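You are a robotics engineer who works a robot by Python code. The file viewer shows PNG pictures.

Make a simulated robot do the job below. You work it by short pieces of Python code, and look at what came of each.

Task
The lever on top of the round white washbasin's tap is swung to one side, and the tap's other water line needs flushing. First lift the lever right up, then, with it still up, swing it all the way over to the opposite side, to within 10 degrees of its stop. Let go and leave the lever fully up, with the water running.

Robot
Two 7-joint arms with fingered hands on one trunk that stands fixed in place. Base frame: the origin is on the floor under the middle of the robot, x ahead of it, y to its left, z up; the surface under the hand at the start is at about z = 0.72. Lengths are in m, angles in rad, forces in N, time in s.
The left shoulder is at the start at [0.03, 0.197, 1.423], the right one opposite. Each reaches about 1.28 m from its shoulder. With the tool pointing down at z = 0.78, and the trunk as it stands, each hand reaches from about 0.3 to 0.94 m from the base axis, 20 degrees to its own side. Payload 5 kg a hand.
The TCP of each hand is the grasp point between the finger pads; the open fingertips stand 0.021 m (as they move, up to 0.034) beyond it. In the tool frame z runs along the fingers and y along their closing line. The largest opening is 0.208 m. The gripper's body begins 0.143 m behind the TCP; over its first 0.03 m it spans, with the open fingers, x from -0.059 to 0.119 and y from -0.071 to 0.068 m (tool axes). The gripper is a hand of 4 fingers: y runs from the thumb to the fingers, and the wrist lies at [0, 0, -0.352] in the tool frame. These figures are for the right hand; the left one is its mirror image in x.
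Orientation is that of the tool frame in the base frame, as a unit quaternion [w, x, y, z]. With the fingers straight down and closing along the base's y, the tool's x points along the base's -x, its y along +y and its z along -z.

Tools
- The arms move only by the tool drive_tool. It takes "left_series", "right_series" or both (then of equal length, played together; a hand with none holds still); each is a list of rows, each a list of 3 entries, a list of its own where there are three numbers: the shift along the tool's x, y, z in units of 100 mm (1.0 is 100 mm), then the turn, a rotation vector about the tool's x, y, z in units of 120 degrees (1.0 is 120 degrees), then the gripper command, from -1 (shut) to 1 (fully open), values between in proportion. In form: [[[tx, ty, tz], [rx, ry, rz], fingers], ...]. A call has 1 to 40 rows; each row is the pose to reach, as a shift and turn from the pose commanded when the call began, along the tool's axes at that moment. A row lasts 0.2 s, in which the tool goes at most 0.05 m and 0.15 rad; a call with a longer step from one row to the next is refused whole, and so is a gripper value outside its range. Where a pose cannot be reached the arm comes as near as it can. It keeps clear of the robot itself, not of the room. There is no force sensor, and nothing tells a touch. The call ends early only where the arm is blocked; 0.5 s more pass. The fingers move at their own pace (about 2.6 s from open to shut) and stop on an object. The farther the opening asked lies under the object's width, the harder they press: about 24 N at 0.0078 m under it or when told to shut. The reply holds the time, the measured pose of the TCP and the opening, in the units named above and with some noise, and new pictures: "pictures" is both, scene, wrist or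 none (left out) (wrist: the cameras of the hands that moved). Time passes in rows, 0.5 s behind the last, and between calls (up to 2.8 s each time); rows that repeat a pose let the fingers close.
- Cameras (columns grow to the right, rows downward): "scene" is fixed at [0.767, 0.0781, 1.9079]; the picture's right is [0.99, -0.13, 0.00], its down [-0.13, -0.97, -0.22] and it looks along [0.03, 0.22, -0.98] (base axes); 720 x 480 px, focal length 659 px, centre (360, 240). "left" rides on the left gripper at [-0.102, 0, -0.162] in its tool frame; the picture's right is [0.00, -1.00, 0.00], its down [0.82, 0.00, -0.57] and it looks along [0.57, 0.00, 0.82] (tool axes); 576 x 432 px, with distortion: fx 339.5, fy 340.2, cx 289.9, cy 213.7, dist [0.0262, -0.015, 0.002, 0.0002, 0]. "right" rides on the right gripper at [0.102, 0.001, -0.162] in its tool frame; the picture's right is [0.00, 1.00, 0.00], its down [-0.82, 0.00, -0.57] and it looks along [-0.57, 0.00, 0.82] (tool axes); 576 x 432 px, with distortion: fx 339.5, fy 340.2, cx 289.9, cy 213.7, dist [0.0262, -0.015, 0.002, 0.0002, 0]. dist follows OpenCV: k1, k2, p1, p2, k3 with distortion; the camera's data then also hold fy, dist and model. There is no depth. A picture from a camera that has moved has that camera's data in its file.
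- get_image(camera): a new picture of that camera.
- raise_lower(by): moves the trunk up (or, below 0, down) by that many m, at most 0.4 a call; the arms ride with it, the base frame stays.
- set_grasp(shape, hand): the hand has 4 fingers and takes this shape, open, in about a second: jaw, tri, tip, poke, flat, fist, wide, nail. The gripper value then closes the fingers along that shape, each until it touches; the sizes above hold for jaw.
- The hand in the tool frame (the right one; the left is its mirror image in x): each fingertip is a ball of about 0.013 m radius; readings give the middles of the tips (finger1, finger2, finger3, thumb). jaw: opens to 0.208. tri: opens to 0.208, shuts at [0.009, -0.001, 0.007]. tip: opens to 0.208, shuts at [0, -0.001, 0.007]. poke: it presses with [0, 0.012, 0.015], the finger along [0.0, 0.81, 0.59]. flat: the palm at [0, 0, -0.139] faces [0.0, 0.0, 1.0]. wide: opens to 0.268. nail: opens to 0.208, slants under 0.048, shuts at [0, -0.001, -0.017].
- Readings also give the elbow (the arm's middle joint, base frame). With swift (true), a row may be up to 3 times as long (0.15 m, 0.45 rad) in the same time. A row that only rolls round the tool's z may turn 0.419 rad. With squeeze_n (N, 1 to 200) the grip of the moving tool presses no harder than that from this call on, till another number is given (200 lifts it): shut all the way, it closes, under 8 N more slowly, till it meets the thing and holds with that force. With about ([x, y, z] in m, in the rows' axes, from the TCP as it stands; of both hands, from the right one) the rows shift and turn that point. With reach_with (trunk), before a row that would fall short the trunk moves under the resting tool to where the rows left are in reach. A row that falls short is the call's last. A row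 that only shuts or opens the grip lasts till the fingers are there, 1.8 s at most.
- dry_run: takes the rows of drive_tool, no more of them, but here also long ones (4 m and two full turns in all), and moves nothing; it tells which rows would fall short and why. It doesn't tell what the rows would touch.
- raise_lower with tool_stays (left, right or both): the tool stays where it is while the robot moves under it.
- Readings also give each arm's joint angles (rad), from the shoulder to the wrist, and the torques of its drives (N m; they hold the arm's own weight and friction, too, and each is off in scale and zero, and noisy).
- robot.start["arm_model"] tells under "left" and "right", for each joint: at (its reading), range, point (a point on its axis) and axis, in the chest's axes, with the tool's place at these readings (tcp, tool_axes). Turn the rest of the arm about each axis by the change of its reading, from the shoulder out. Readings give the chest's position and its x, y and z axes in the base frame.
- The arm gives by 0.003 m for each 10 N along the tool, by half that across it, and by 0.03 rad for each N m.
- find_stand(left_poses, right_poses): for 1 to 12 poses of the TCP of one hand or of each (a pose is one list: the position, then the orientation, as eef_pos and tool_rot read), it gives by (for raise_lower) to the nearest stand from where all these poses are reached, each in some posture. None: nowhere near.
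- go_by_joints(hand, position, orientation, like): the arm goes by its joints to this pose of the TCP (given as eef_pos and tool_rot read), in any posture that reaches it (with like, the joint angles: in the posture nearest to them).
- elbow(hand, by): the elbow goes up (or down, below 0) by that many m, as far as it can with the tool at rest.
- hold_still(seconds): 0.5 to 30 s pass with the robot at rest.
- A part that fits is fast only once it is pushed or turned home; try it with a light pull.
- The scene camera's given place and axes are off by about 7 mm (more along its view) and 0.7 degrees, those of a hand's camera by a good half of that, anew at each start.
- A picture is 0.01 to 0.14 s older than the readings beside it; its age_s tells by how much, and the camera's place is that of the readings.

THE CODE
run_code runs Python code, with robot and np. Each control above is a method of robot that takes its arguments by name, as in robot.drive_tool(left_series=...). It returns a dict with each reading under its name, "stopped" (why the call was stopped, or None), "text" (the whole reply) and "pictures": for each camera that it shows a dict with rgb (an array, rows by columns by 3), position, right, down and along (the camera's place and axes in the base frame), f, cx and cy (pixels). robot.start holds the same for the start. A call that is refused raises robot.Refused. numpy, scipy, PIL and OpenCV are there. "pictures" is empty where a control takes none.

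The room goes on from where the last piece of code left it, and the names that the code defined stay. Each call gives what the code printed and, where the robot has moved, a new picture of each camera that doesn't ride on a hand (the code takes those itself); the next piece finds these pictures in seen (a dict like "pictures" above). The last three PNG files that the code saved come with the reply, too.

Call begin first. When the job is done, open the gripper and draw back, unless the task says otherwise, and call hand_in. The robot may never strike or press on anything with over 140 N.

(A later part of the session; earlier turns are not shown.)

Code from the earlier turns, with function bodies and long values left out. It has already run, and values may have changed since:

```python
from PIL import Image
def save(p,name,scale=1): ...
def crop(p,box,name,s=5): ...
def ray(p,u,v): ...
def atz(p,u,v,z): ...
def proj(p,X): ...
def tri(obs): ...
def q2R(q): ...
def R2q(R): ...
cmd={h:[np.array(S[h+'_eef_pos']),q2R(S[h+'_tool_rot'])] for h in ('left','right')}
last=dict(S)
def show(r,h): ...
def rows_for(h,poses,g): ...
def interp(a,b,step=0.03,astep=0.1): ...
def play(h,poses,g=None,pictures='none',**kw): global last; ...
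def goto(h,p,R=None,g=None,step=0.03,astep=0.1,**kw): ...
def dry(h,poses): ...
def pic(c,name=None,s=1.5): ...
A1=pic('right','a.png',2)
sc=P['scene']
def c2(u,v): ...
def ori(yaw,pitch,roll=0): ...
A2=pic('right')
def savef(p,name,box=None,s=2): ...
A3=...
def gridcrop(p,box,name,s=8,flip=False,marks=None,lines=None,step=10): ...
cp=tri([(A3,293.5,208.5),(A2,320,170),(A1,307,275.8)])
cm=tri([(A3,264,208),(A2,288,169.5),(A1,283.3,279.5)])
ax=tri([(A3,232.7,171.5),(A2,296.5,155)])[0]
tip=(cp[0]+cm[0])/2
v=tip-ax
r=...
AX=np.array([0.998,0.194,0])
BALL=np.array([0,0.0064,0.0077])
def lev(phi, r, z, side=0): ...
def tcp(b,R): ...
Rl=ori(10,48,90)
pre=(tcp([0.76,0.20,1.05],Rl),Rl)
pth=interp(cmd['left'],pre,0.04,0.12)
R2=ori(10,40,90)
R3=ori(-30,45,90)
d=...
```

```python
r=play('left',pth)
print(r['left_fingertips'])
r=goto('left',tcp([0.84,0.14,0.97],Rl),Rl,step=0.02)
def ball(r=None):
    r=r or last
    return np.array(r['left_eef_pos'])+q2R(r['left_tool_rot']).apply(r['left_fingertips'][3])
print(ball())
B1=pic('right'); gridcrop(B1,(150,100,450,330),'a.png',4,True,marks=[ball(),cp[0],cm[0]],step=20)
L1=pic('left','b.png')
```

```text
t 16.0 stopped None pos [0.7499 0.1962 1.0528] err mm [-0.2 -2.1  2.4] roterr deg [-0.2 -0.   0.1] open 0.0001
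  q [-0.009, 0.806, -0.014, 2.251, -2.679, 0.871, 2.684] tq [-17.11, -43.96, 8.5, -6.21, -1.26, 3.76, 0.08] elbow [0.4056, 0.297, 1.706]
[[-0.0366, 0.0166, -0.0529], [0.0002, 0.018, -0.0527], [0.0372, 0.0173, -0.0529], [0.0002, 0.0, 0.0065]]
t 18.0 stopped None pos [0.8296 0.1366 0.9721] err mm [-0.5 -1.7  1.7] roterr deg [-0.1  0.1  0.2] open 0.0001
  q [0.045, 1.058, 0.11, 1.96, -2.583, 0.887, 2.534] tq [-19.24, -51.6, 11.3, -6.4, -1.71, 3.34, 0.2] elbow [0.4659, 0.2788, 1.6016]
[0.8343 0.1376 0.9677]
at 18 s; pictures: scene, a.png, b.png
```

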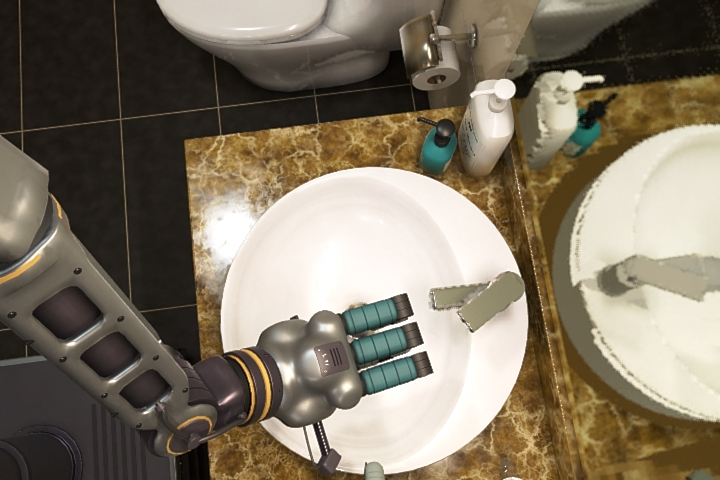

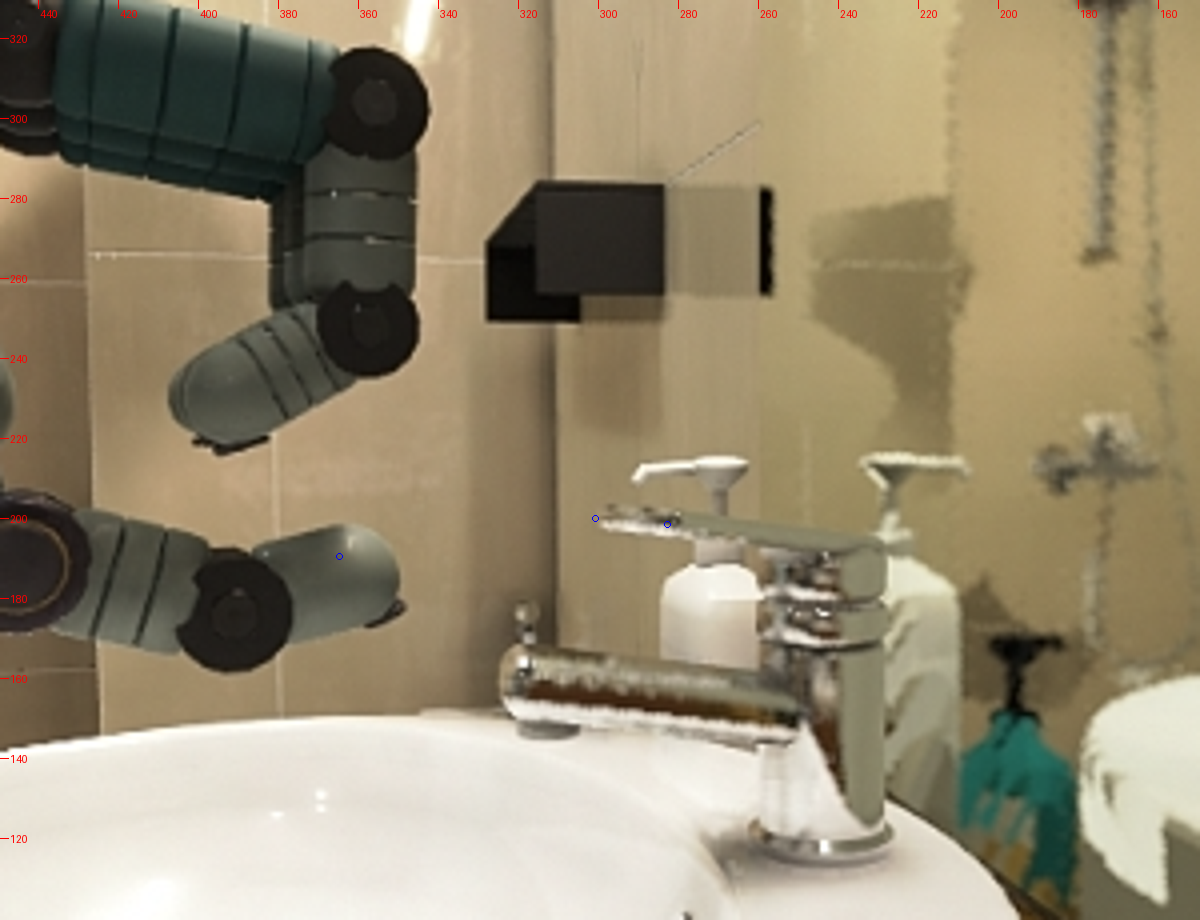

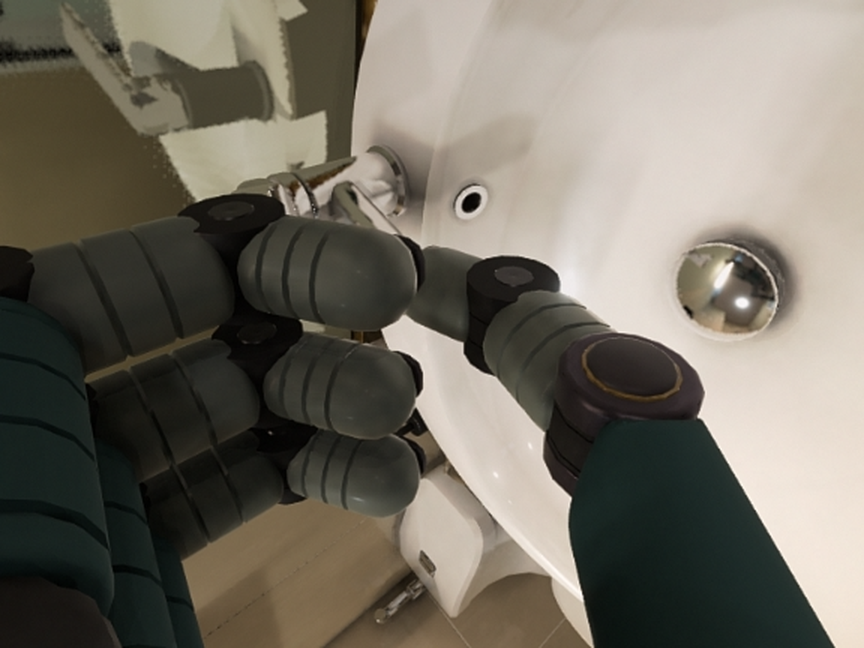

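```python
BALL=np.array([0,0,0.0065])
Rl=ori(10,50,90)
r=goto('left',tcp(lev(-30,0.112,0.953),Rl),Rl,step=0.012)
print(ball(),lev(-30,0.112,0.953))
B2=pic('right'); gridcrop(B2,(210,110,380,270),'a.png',6,True,marks=[ball(),cp[0],cm[0]])
L2=pic('left','b.png')
```

```text
t 19.8 stopped None pos [0.8958 0.137  0.9602] err mm [-0.3 -0.1  3. ] roterr deg [-0.1  0.1  0.1] open 0.0001
  q [0.035, 1.127, 0.087, 1.785, -2.576, 0.815, 2.498] tq [-19.93, -54.22, 11.35, -8.39, -1.73, 3.52, 0.22] elbow [0.4789, 0.2628, 1.575]
[0.9007 0.1381 0.956 ] [0.901 0.138 0.953]
at 20 s; pictures: scene, a.png, b.png
```

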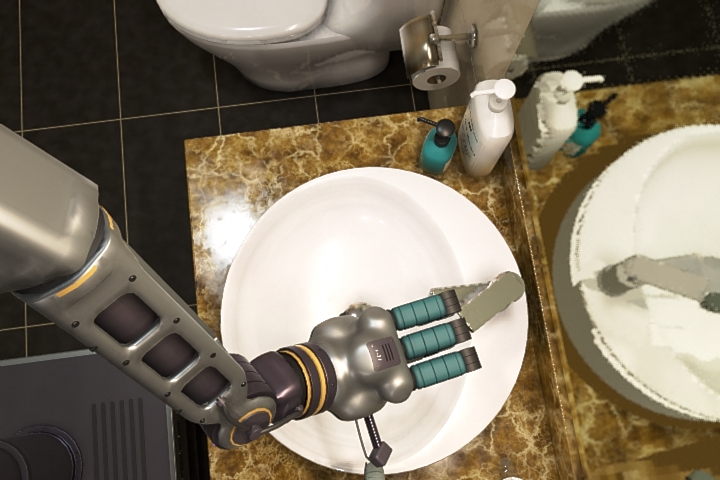

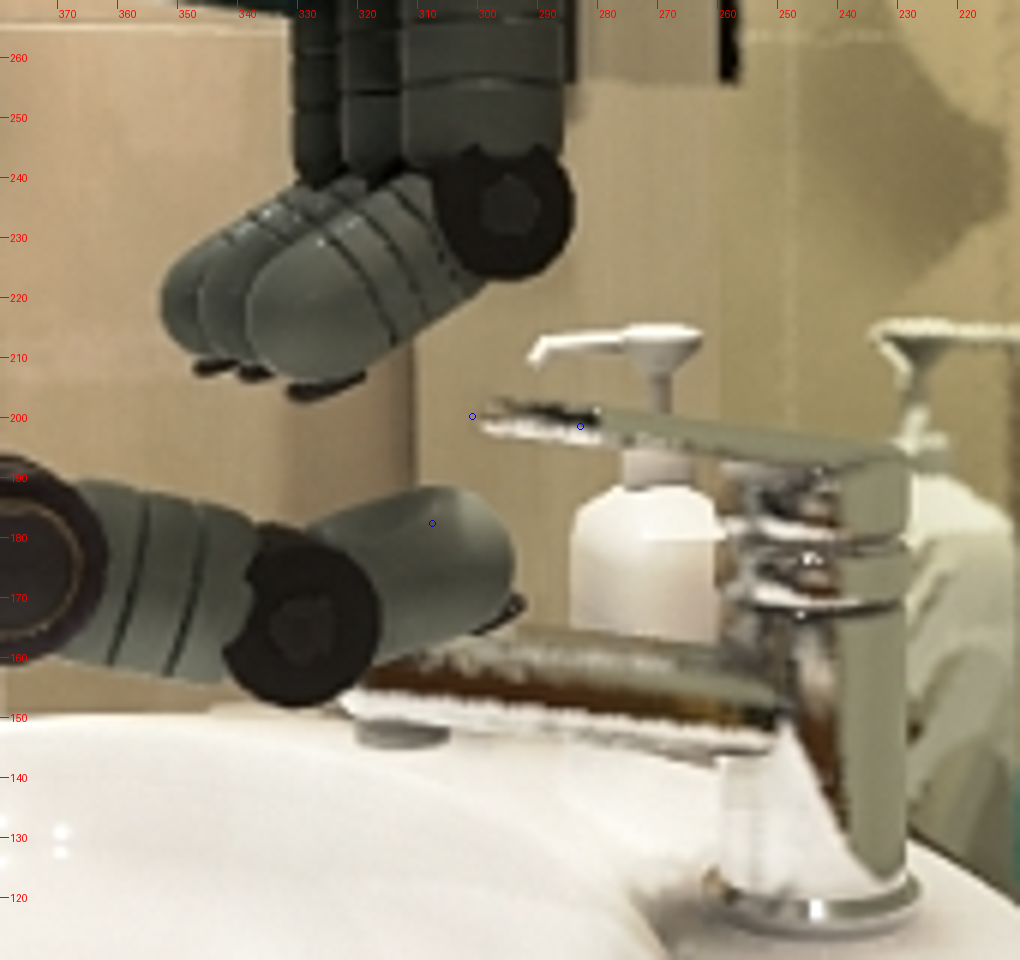

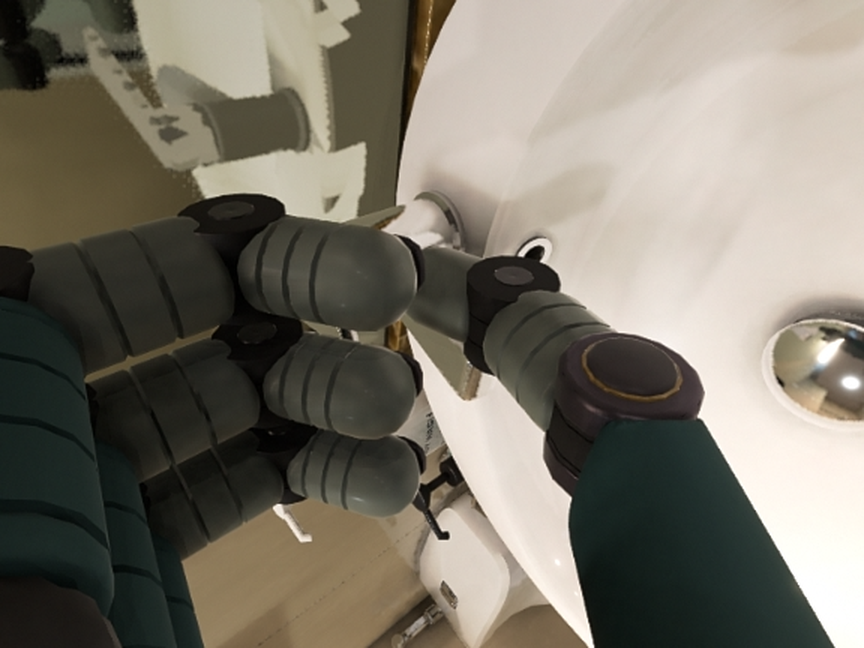

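```python
r=goto('left',tcp(lev(-30,0.071,0.953),Rl),Rl,step=0.008)
print(ball(),r['left_fingertips'])
B3=pic('right'); gridcrop(B3,(210,110,380,270),'a.png',6,True,marks=[ball(),cp[0],cm[0]])
HZ=0.945; RAD=np.hypot(0.071,0.953-HZ); E0=np.degrees(np.arctan2(0.953-HZ,0.071))
def liftpose(e,phi=-30,R=None):
    R=R or Rl
    return (tcp(lev(phi,RAD*np.cos(np.radians(E0+e)),HZ+RAD*np.sin(np.radians(E0+e))),R),R)
r=play('left',[liftpose(e) for e in np.arange(2,15,2)])
print(ball(),r['left_fingertips'])
B4=pic('right'); gridcrop(B4,(210,110,380,270),'b.png',6,True,marks=[ball(),cp[0],cm[0]])
```

```text
t 21.6 stopped None pos [0.931  0.1579 0.9602] err mm [-0.6  0.3  3. ] roterr deg [-0.1  0.1  0.1] open 0.0001
  q [0.058, 1.14, 0.08, 1.691, -2.566, 0.738, 2.449] tq [-21.0, -55.45, 11.25, -9.89, -1.71, 3.39, 0.22] elbow [0.4838, 0.2735, 1.5627]
[0.9359 0.159  0.956 ] [[-0.0366, 0.0166, -0.0529], [0.0002, 0.018, -0.0527], [0.0372, 0.0173, -0.0529], [0.0002, 0.0, 0.0065]]
t 23.3 stopped None pos [0.9347 0.1583 0.9758] err mm [-0.4 -1.4  1.7] roterr deg [-0.1  0.1  0.1] open 0.0001
  q [0.054, 1.112, 0.082, 1.698, -2.545, 0.723, 2.429] tq [-22.02, -58.43, 12.18, -10.21, -1.85, 3.59, 0.14] elbow [0.479, 0.2774, 1.5761]
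[0.9383 0.159  0.9715] [[-0.0366, 0.0166, -0.0529], [0.0002, 0.018, -0.0527], [0.0372, 0.0173, -0.0529], [0.0001, -0.0009, 0.0056]]
at 24 s; pictures: scene, a.png, b.png
```

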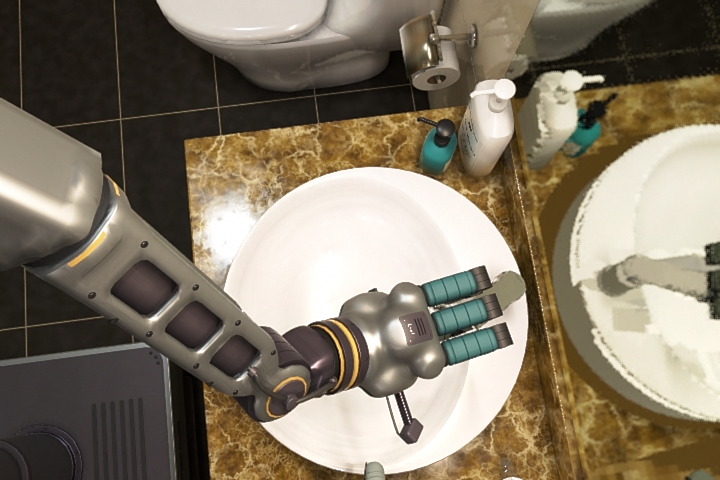

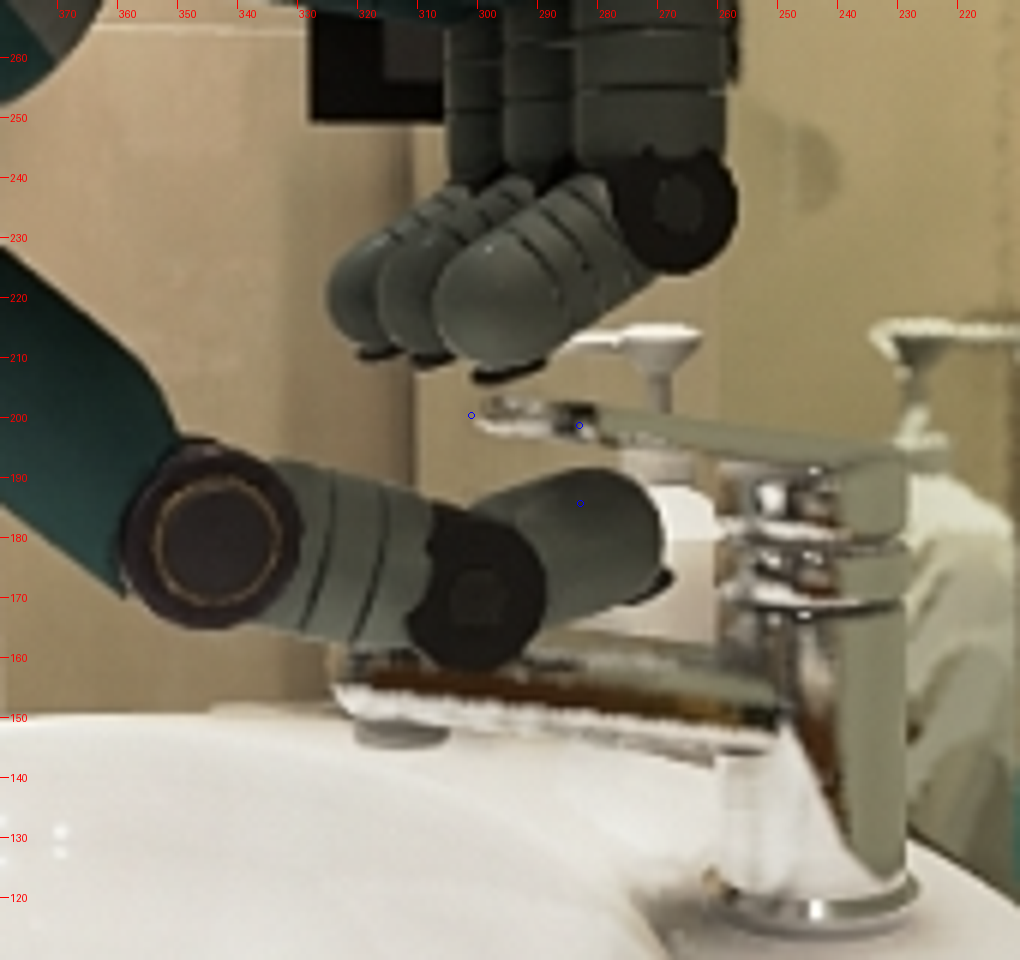

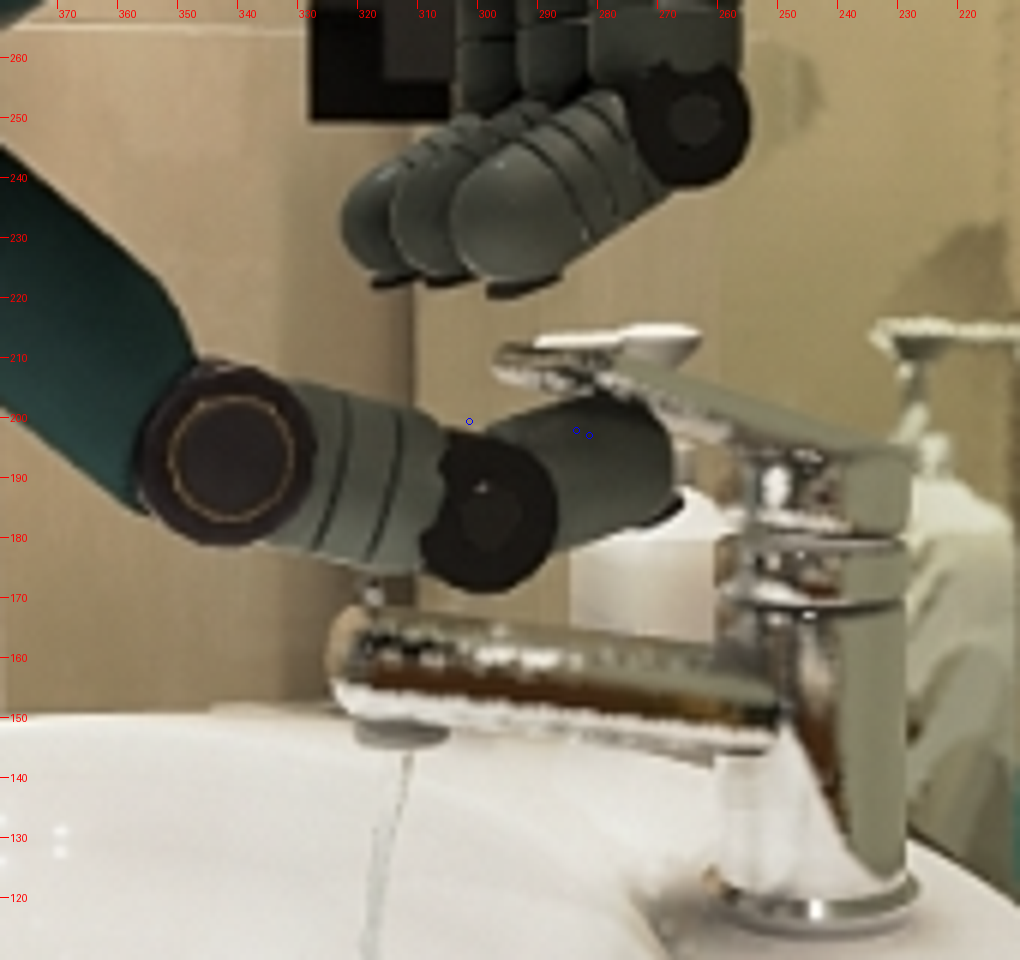

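```python
def defl(r=None):
    r=r or last
    return (np.array(r['left_fingertips'][3])-BALL)*1000
e=14; ims=[]
while e<30:
    r=play('left',[liftpose(e+2),liftpose(e+4)]); e+=4
    print(e,ball(),defl())
    B=pic('right'); ims.append(B)
    if np.linalg.norm(defl())>3.2: break
def strip(ims,box,name,s=4):
    out=[]
    for p in ims:
        gridcrop(p,box,'/tmp/t.png',s,True); out.append(np.array(Image.open('/tmp/t.png')))
    if len(out)>2:
        if len(out)%2: out.append(out[0]*0)
        Image.fromarray(np.vstack([np.hstack(out[i:i+2]) for i in range(0,len(out),2)])).save(name)
    else: Image.fromarray(np.hstack(out)).save(name)
strip(ims,(215,160,325,250),'a.png',6)
```

```text
t 28.3 stopped None pos [0.9355 0.1598 0.9803] err mm [-1.3 -0.8  1.6] roterr deg [-0.1  0.1  0.1] open 0.0001
  q [0.044, 1.105, 0.07, 1.698, -2.541, 0.712, 2.435] tq [-21.9, -57.44, 10.79, -11.79, -1.74, 3.85, 0.11] elbow [0.476, 0.2733, 1.5806]
18 [0.9391 0.1605 0.976 ] [ 0.1 -0.9 -0.9]
t 29.9 stopped None pos [0.9386 0.161  0.9856] err mm [-0.1 -0.7  2.4] roterr deg [-0.1  0.1  0.2] open 0.0001
  q [0.042, 1.098, 0.07, 1.696, -2.532, 0.705, 2.428] tq [-22.39, -58.63, 10.76, -11.73, -1.76, 3.74, 0.15] elbow [0.4771, 0.2732, 1.5831]
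22 [0.9411 0.1623 0.9816] [ 0.8 -1.3 -1.9]
t 31.6 stopped None pos [0.9398 0.162  0.9905] err mm [-1.1 -1.   3. ] roterr deg [-0.1  0.1  0.2] open 0.0001
  q [0.04, 1.089, 0.07, 1.696, -2.525, 0.698, 2.421] tq [-22.26, -58.44, 10.86, -11.94, -1.75, 3.68, 0.13] elbow [0.4747, 0.2735, 1.5897]
26 [0.9439 0.1626 0.9863] [-0.1 -0.5 -0.6]
t 33.3 stopped None pos [0.9414 0.163  0.9938] err mm [-1.9 -1.4  2.2] roterr deg [-0.1  0.1  0.2] open 0.0001
  q [0.04, 1.084, 0.068, 1.693, -2.52, 0.691, 2.414] tq [-21.18, -58.87, 10.86, -13.13, -1.79, 3.72, 0.12] elbow [0.4724, 0.2746, 1.5904]
30 [0.9455 0.1636 0.9896] [-0.1 -0.5 -0.6]
at 34 s; pictures: scene, t.png, a.png
```

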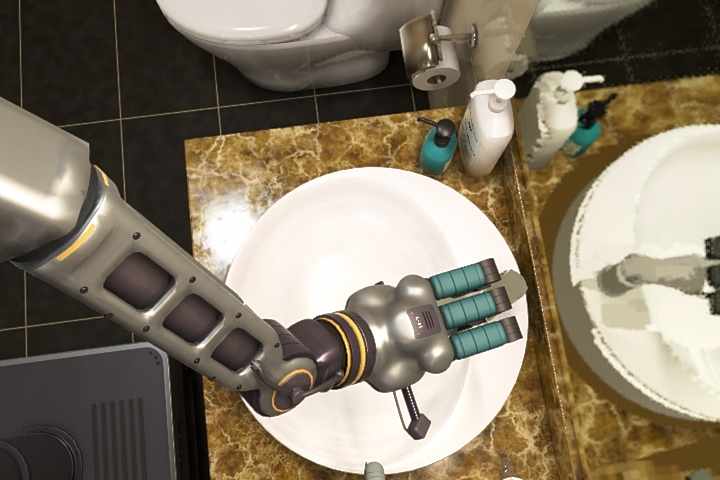

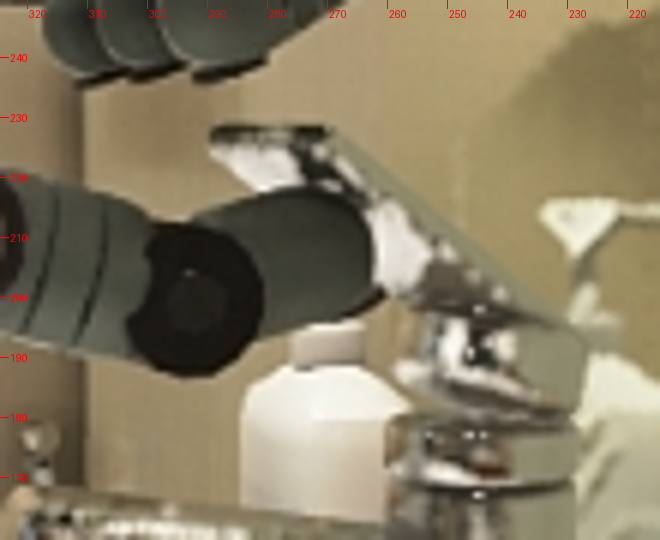

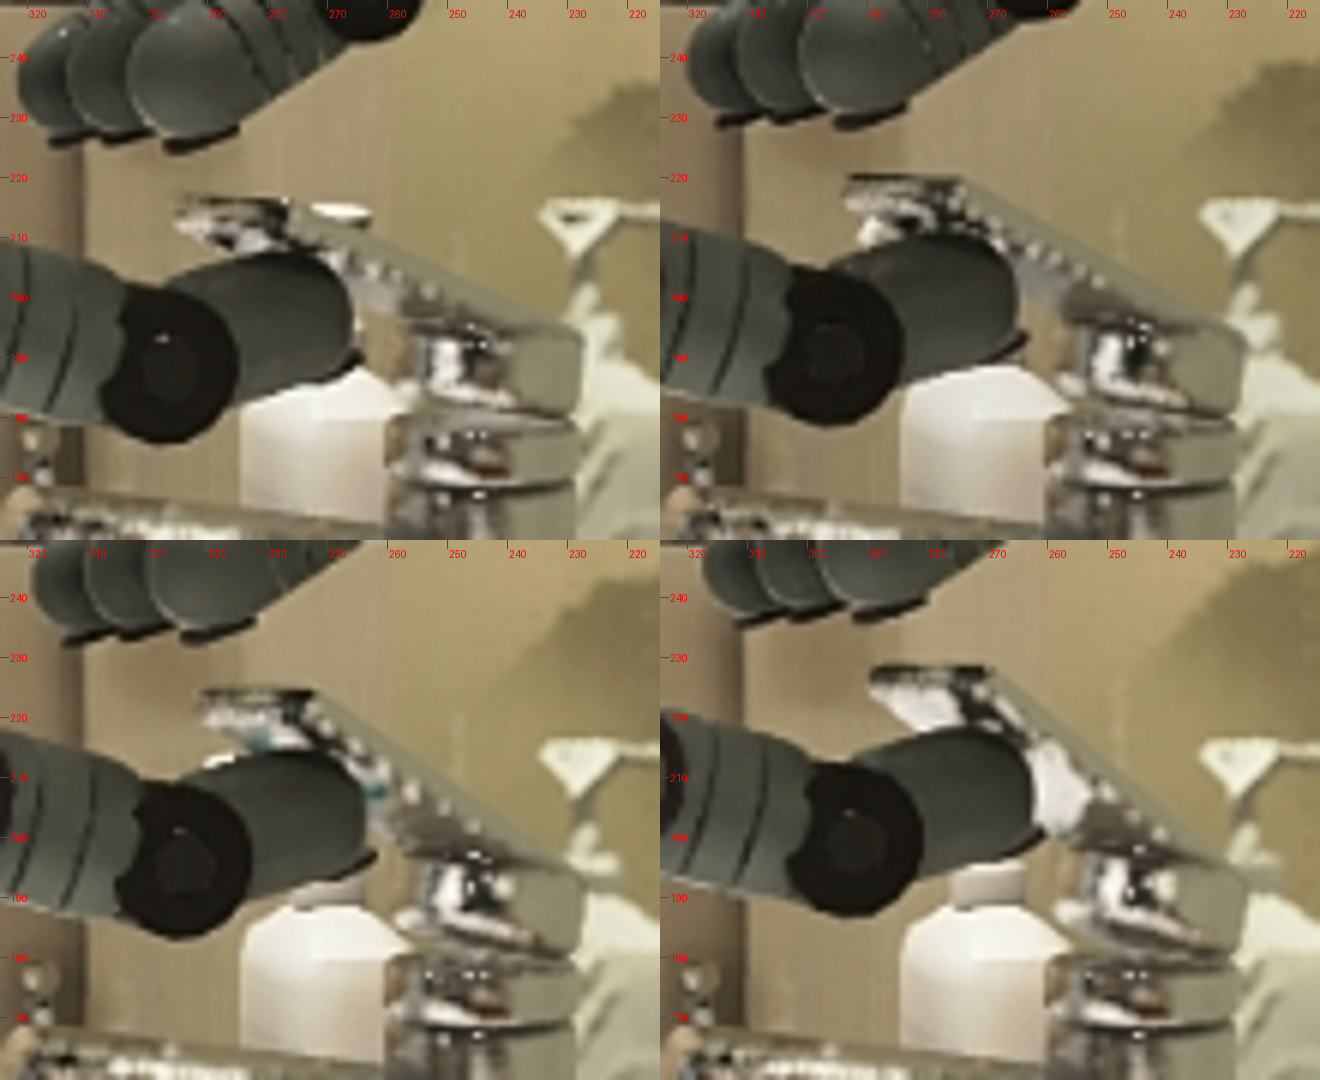

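```python
import os
def strip(ims,box,name,s=4):
    out=[]
    for p in ims:
        gridcrop(p,box,'/tmp/t.bmp',s,True); out.append(np.array(Image.open('/tmp/t.bmp')))
    if len(out)>2:
        if len(out)%2: out.append(out[0]*0)
        Image.fromarray(np.vstack([np.hstack(out[i:i+2]) for i in range(0,len(out),2)])).save(name)
    else: Image.fromarray(np.hstack(out)).save(name)
# continue on an arc about a hinge at the back of the cap
r30=RAD*np.cos(np.radians(E0+30)); z30=HZ+RAD*np.sin(np.radians(E0+30))
HR,HZ2=-0.02,0.947
RAD2=np.hypot(r30-HR,z30-HZ2); E2=np.degrees(np.arctan2(z30-HZ2,r30-HR)); print(r30,z30,RAD2,E2)
def lift2(e,phi=-30,R=None):
    R=R or Rl
    return (tcp(lev(phi,HR+RAD2*np.cos(np.radians(E2+e)),HZ2+RAD2*np.sin(np.radians(E2+e))),R),R)
e=0; ims=[]
while e<12:
    r=play('left',[lift2(e+1.5),lift2(e+3)]); e+=3
    print(e,ball(),defl())
    B=pic('right'); ims.append(B)
    if np.linalg.norm(defl())>3.2: break
strip(ims,(215,170,325,260),'a.png',6)
```

```text
0.05748780366869513 0.9874282032302755 0.08740022502160222 27.55268599246968
t 38.2 stopped None pos [0.9444 0.1654 0.9974] err mm [-0.8 -0.1  1.8] roterr deg [-0.1  0.1  0.2] open 0.0001
  q [0.038, 1.079, 0.068, 1.693, -2.513, 0.686, 2.407] tq [-21.92, -58.63, 11.01, -12.55, -1.77, 3.68, 0.06] elbow [0.4684, 0.2776, 1.5948]
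3 [0.9483 0.1655 0.9921] [-0.6 -1.6 -0.1]
t 39.7 stopped None pos [0.9467 0.1656 1.0017] err mm [-0.6 -1.1  2.2] roterr deg [-0.1  0.1  0.2] open 0.0001
  q [0.038, 1.073, 0.068, 1.689, -2.508, 0.679, 2.402] tq [-21.62, -61.64, 10.43, -14.49, -2.0, 4.45, 0.16] elbow [0.4704, 0.2719, 1.596]
6 [0.9506 0.1657 0.9964] [-0.6 -1.6 -0.1]
t 41.5 stopped None pos [0.9473 0.1663 1.0025] err mm [-2.3 -1.7 -0.7] roterr deg [-0.4  0.4  0.1] open 0.0001
  q [0.037, 1.07, 0.068, 1.689, -2.501, 0.672, 2.395] tq [-21.68, -65.1, 10.21, -17.43, -2.38, 5.64, 0.12] elbow [0.471, 0.2752, 1.5999]
9 [0.9511 0.1667 0.9965] [-0.2 -2.1  0.3]
t 43.2 stopped None pos [0.9474 0.1662 1.0025] err mm [-4.7 -3.2 -4.3] roterr deg [-0.3  0.7 -0.2] open 0.0001
  q [0.037, 1.066, 0.066, 1.688, -2.494, 0.663, 2.388] tq [-21.88, -71.82, 9.71, -22.61, -3.14, 7.64, 0.11] elbow [0.4689, 0.2751, 1.5998]
12 [0.9512 0.1666 0.9965] [-0.2 -2.1  0.3]
at 44 s; pictures: scene, a.png
```

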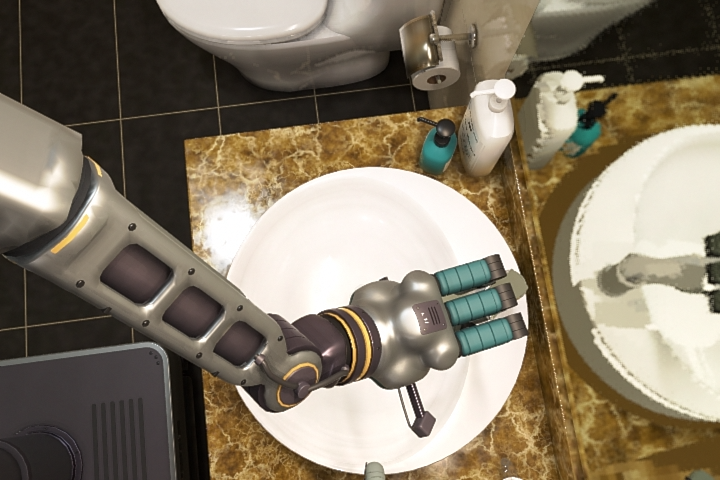

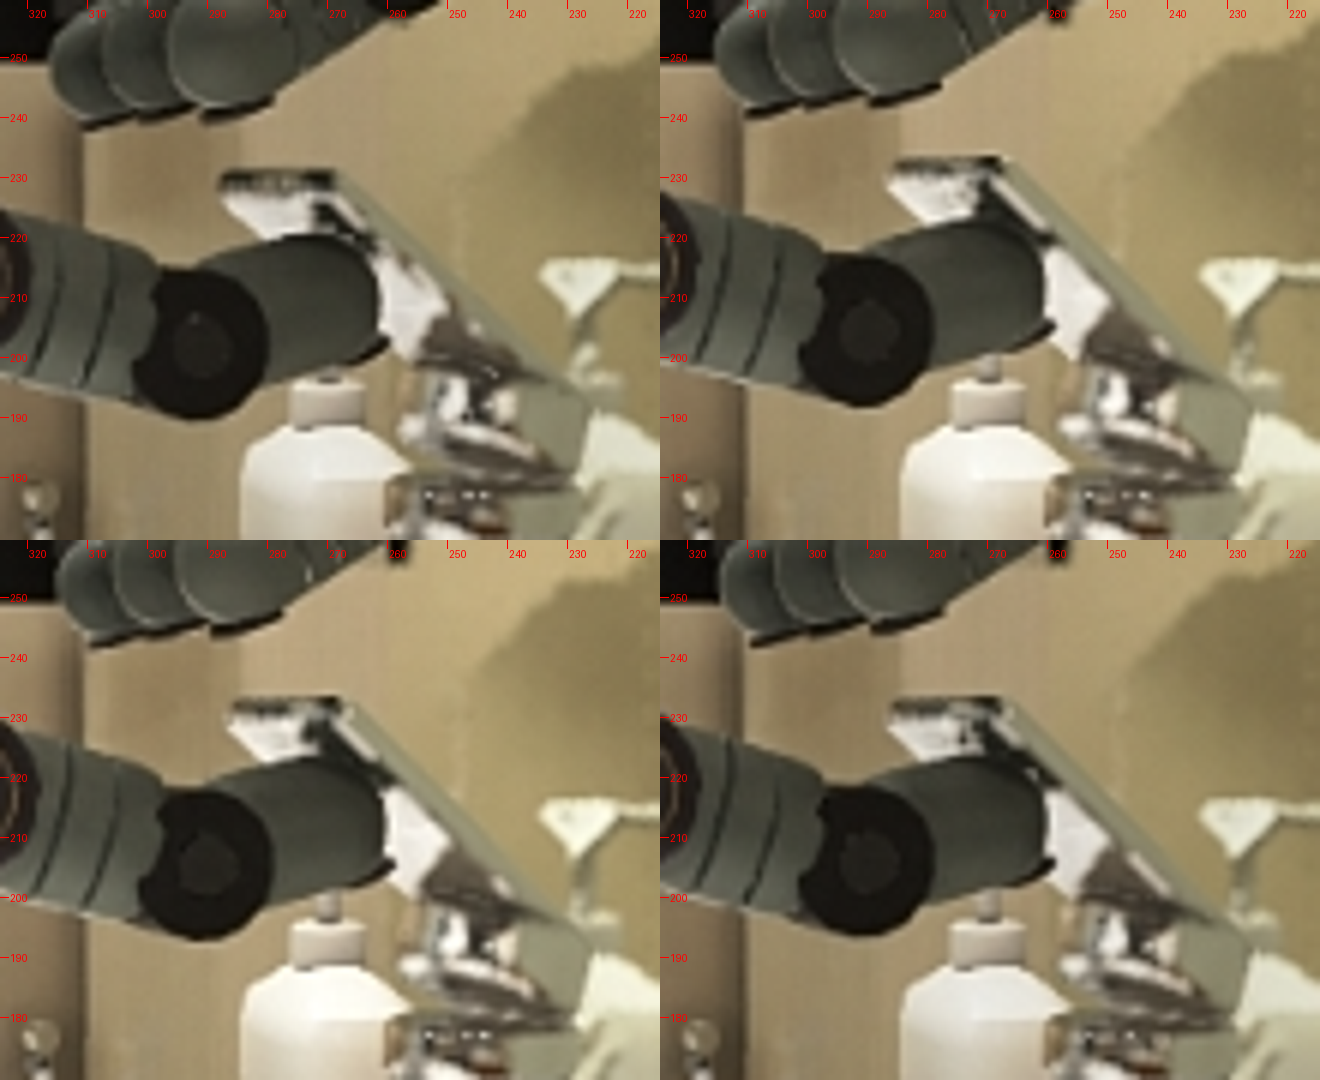

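```python
play('left',[lift2(e) for e in (9,6,3,0,-3)])
r=goto('left',tcp(lev(-30,0.115,0.985),Rl),Rl,step=0.012)
B5=pic('right'); gridcrop(B5,(210,110,380,270),'a.png',6,True,marks=[ball()])
r=goto('left',tcp([0.84,0.14,1.0],Rl),Rl,step=0.02)
S1=pic('scene'); gridcrop(S1,(410,240,570,360),'b.png',6)
```

```text
t 48.9 stopped None pos [0.9403 0.164  0.991 ] err mm [-1.3  0.6  3.5] roterr deg [-0.1  0.   0.1] open 0.0001
  q [0.049, 1.091, 0.08, 1.695, -2.527, 0.703, 2.41] tq [-20.77, -57.72, 10.95, -11.03, -1.72, 3.51, 0.17] elbow [0.4743, 0.2742, 1.582]
t 50.8 stopped None pos [0.8933 0.1349 0.9922] err mm [-0.2 -0.7  3. ] roterr deg [-0.1  0.   0.1] open 0.0001
  q [0.026, 1.072, 0.101, 1.82, -2.541, 0.81, 2.47] tq [-20.89, -53.55, 11.02, -9.23, -1.72, 3.37, 0.19] elbow [0.4705, 0.2679, 1.5997]
t 53.3 stopped None pos [0.8344 0.1394 1.0074] err mm [-0.7  0.3  3.2] roterr deg [-0.3  0.  -0. ] open 0.0001
  q [0.03, 1.007, 0.108, 1.991, -2.587, 0.899, 2.543] tq [-19.24, -50.39, 11.16, -7.19, -1.76, 3.52, 0.19] elbow [0.4552, 0.2773, 1.6265]
at 54 s; pictures: scene, a.png, b.png
```

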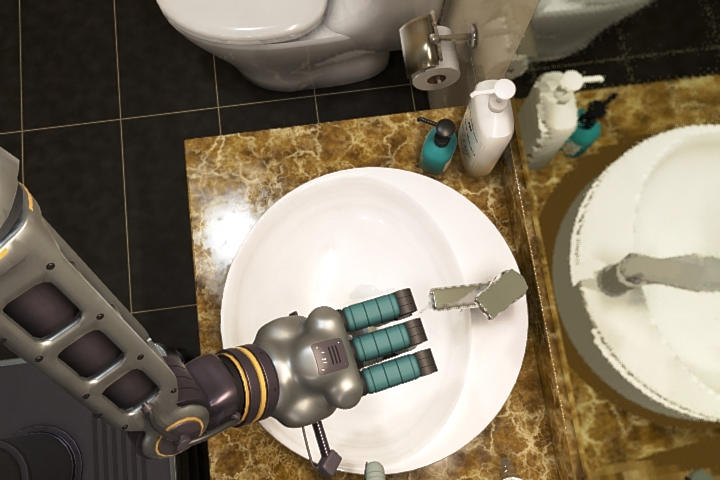

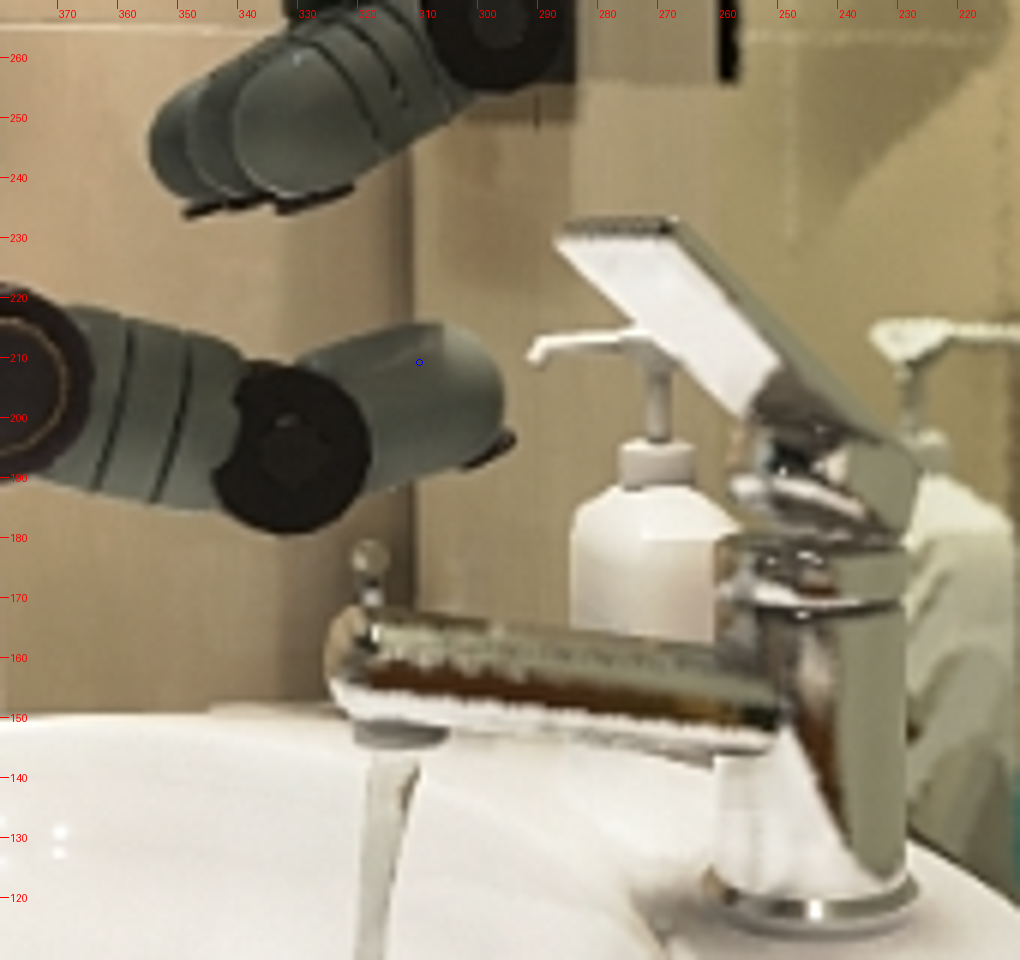

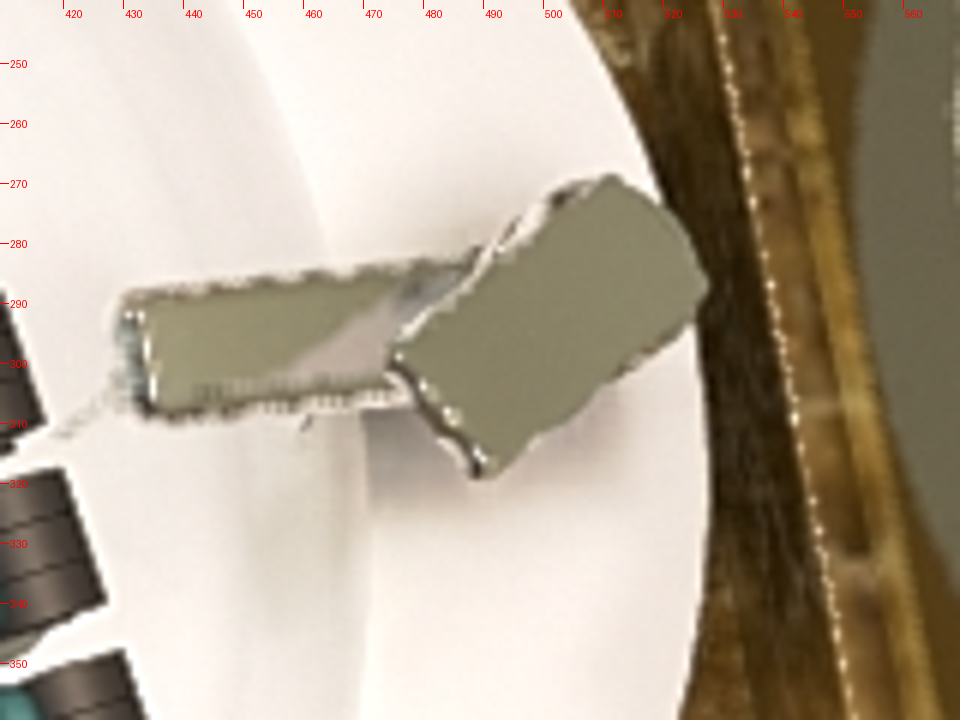

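```python
ZS=1.004
def sw(phi,side=-0.031,rr=None,z=None):
    R=ori(-phi-10,50,90)
    rr=rr if rr is not None else 0.055-0.003*(phi+30)/75
    z=z if z is not None else ZS
    return (tcp(lev(phi,rr,z,side),R),R)
a=sw(-30,-0.043,0.11); b=sw(-30,-0.043)
pth=interp(cmd['left'],a,0.02)+interp(a,b,0.012)
d=dry('left',pth+[sw(p) for p in range(-30,71,5)])
if 'every row' in d['text']:
    r=play('left',pth)
    print(ball(),defl())
    B6=pic('right'); gridcrop(B6,(190,130,360,290),'a.png',6,True,marks=[ball()])
    L6=pic('left','b.png')
```

```text
left hand would fall short: row 31 (row 31: the arm is stretched; short by 0.004 m and 0.052 rad; the last pose is in reach with the trunk moved by -0.1 m; with reach_with the robot looks for a place from which the rows are in reach)
left fingertips at the last pose, as now bent (base frame): [[0.908, 0.258, 1.059], [0.944, 0.264, 1.059], [0.98, 0.271, 1.059], [0.95, 0.23, 1.009]]
at 58 s; pictures: scene
```

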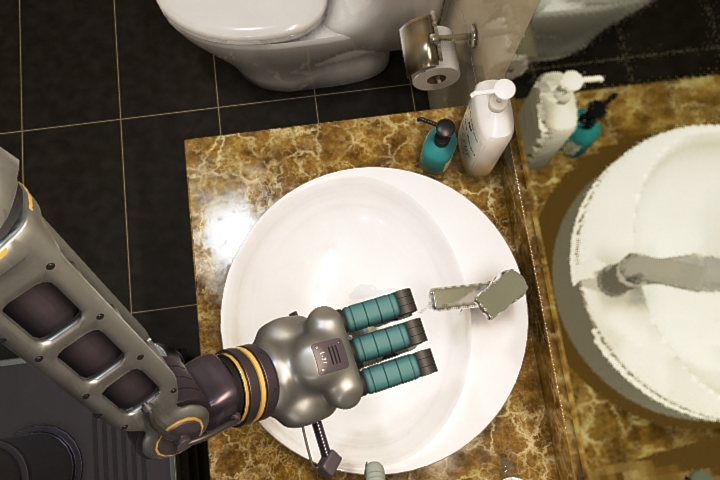

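```python
print(len(pth))
r=play('left',pth)
print(ball(),defl())
B6=pic('right'); gridcrop(B6,(190,130,360,290),'a.png',6,True,marks=[ball()])
L6=pic('left','b.png')
```

```text
10
t 63.6 stopped None pos [0.9666 0.1269 1.0119] err mm [-0.6 -0.7  3.7] roterr deg [ 0.1  0.  -0.1] open 0.0001
  q [-0.068, 1.15, 0.093, 1.548, -2.18, 0.785, 2.274] tq [-21.58, -58.28, 10.02, -12.31, -2.02, 2.91, 0.2] elbow [0.4826, 0.218, 1.5791]
[0.972  0.1285 1.0089] [-0.3  1.3 -0.3]
at 65 s; pictures: scene, a.png, b.png
```

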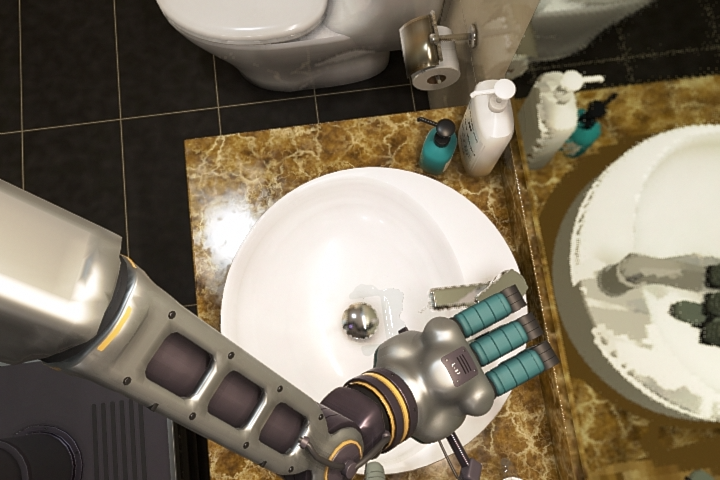

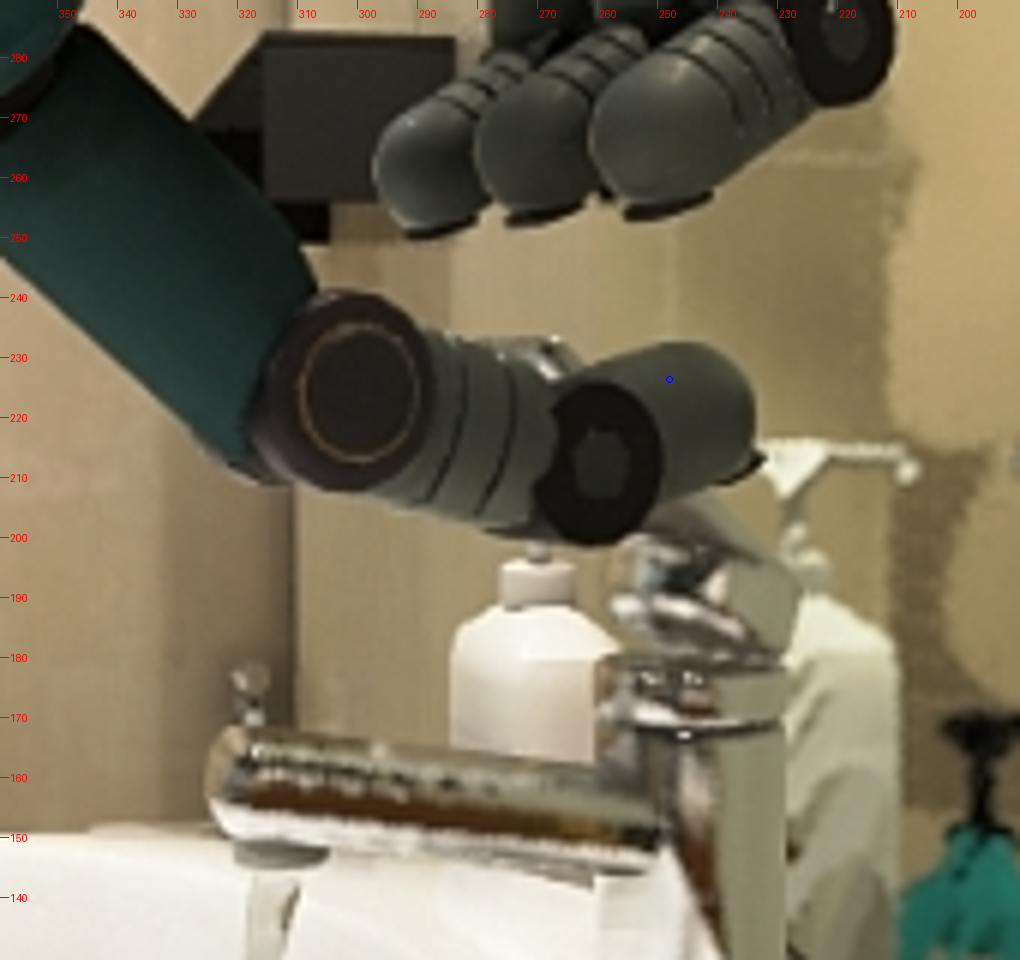

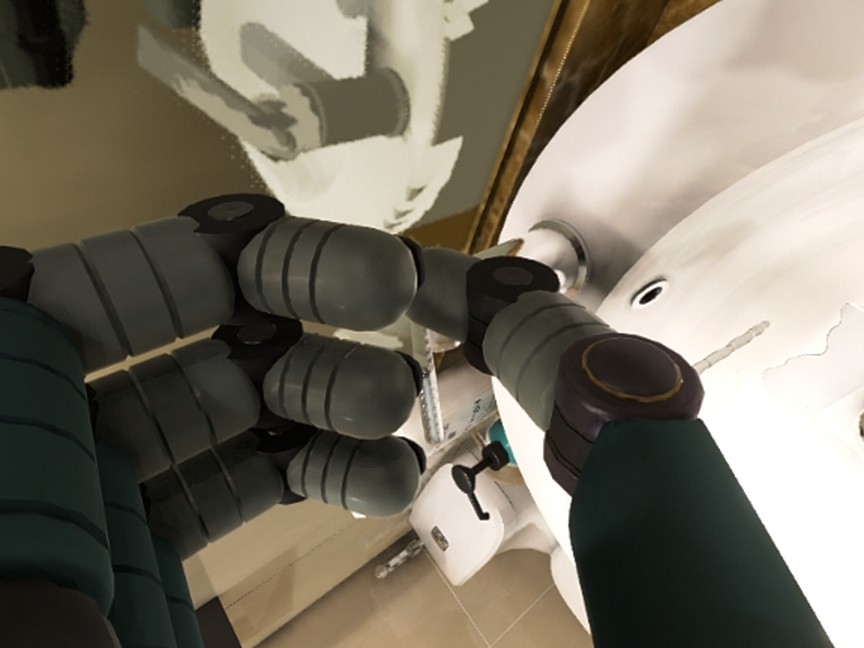

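```python
ZS=1.005
r=play('left',[sw(-30,-0.039),sw(-30,-0.035),sw(-30)]+[sw(p) for p in (-27.5,-25,-22.5,-20,-17.5,-15)])
print(ball(),defl())
B7=pic('right'); L7=pic('left','b.png')
r=play('left',[sw(p) for p in np.arange(-12,1,3)])
print(ball(),defl())
B8=pic('right')
strip([B7,B8],(215,160,335,270),'a.png',6)
```

```text
t 71.1 stopped None pos [0.9475 0.1483 1.0119] err mm [-1.  -1.2  2.7] roterr deg [-0.1 -0.2  0.1] open 0.0001
  q [0.082, 1.056, 0.119, 1.709, -2.59, 0.654, 2.365] tq [-20.26, -56.5, 11.66, -12.0, -1.52, 3.53, 0.13] elbow [0.4644, 0.2949, 1.5991]
[0.9526 0.1482 1.0083] [-0.5  0.5 -0.3]
t 74.3 stopped None pos [0.938  0.1634 1.012 ] err mm [-1.3 -0.5  2.8] roterr deg [ 0.   0.2 -0.2] open 0.0001
  q [0.354, 1.028, 0.319, 1.735, -2.861, 0.489, 2.183] tq [-20.58, -55.68, 16.79, -9.87, -1.22, 2.97, 0.15] elbow [0.4385, 0.3982, 1.5769]
[0.9415 0.1627 1.0082] [-0.1 -0.6 -1.3]
at 75 s; pictures: scene, b.png, a.png
```

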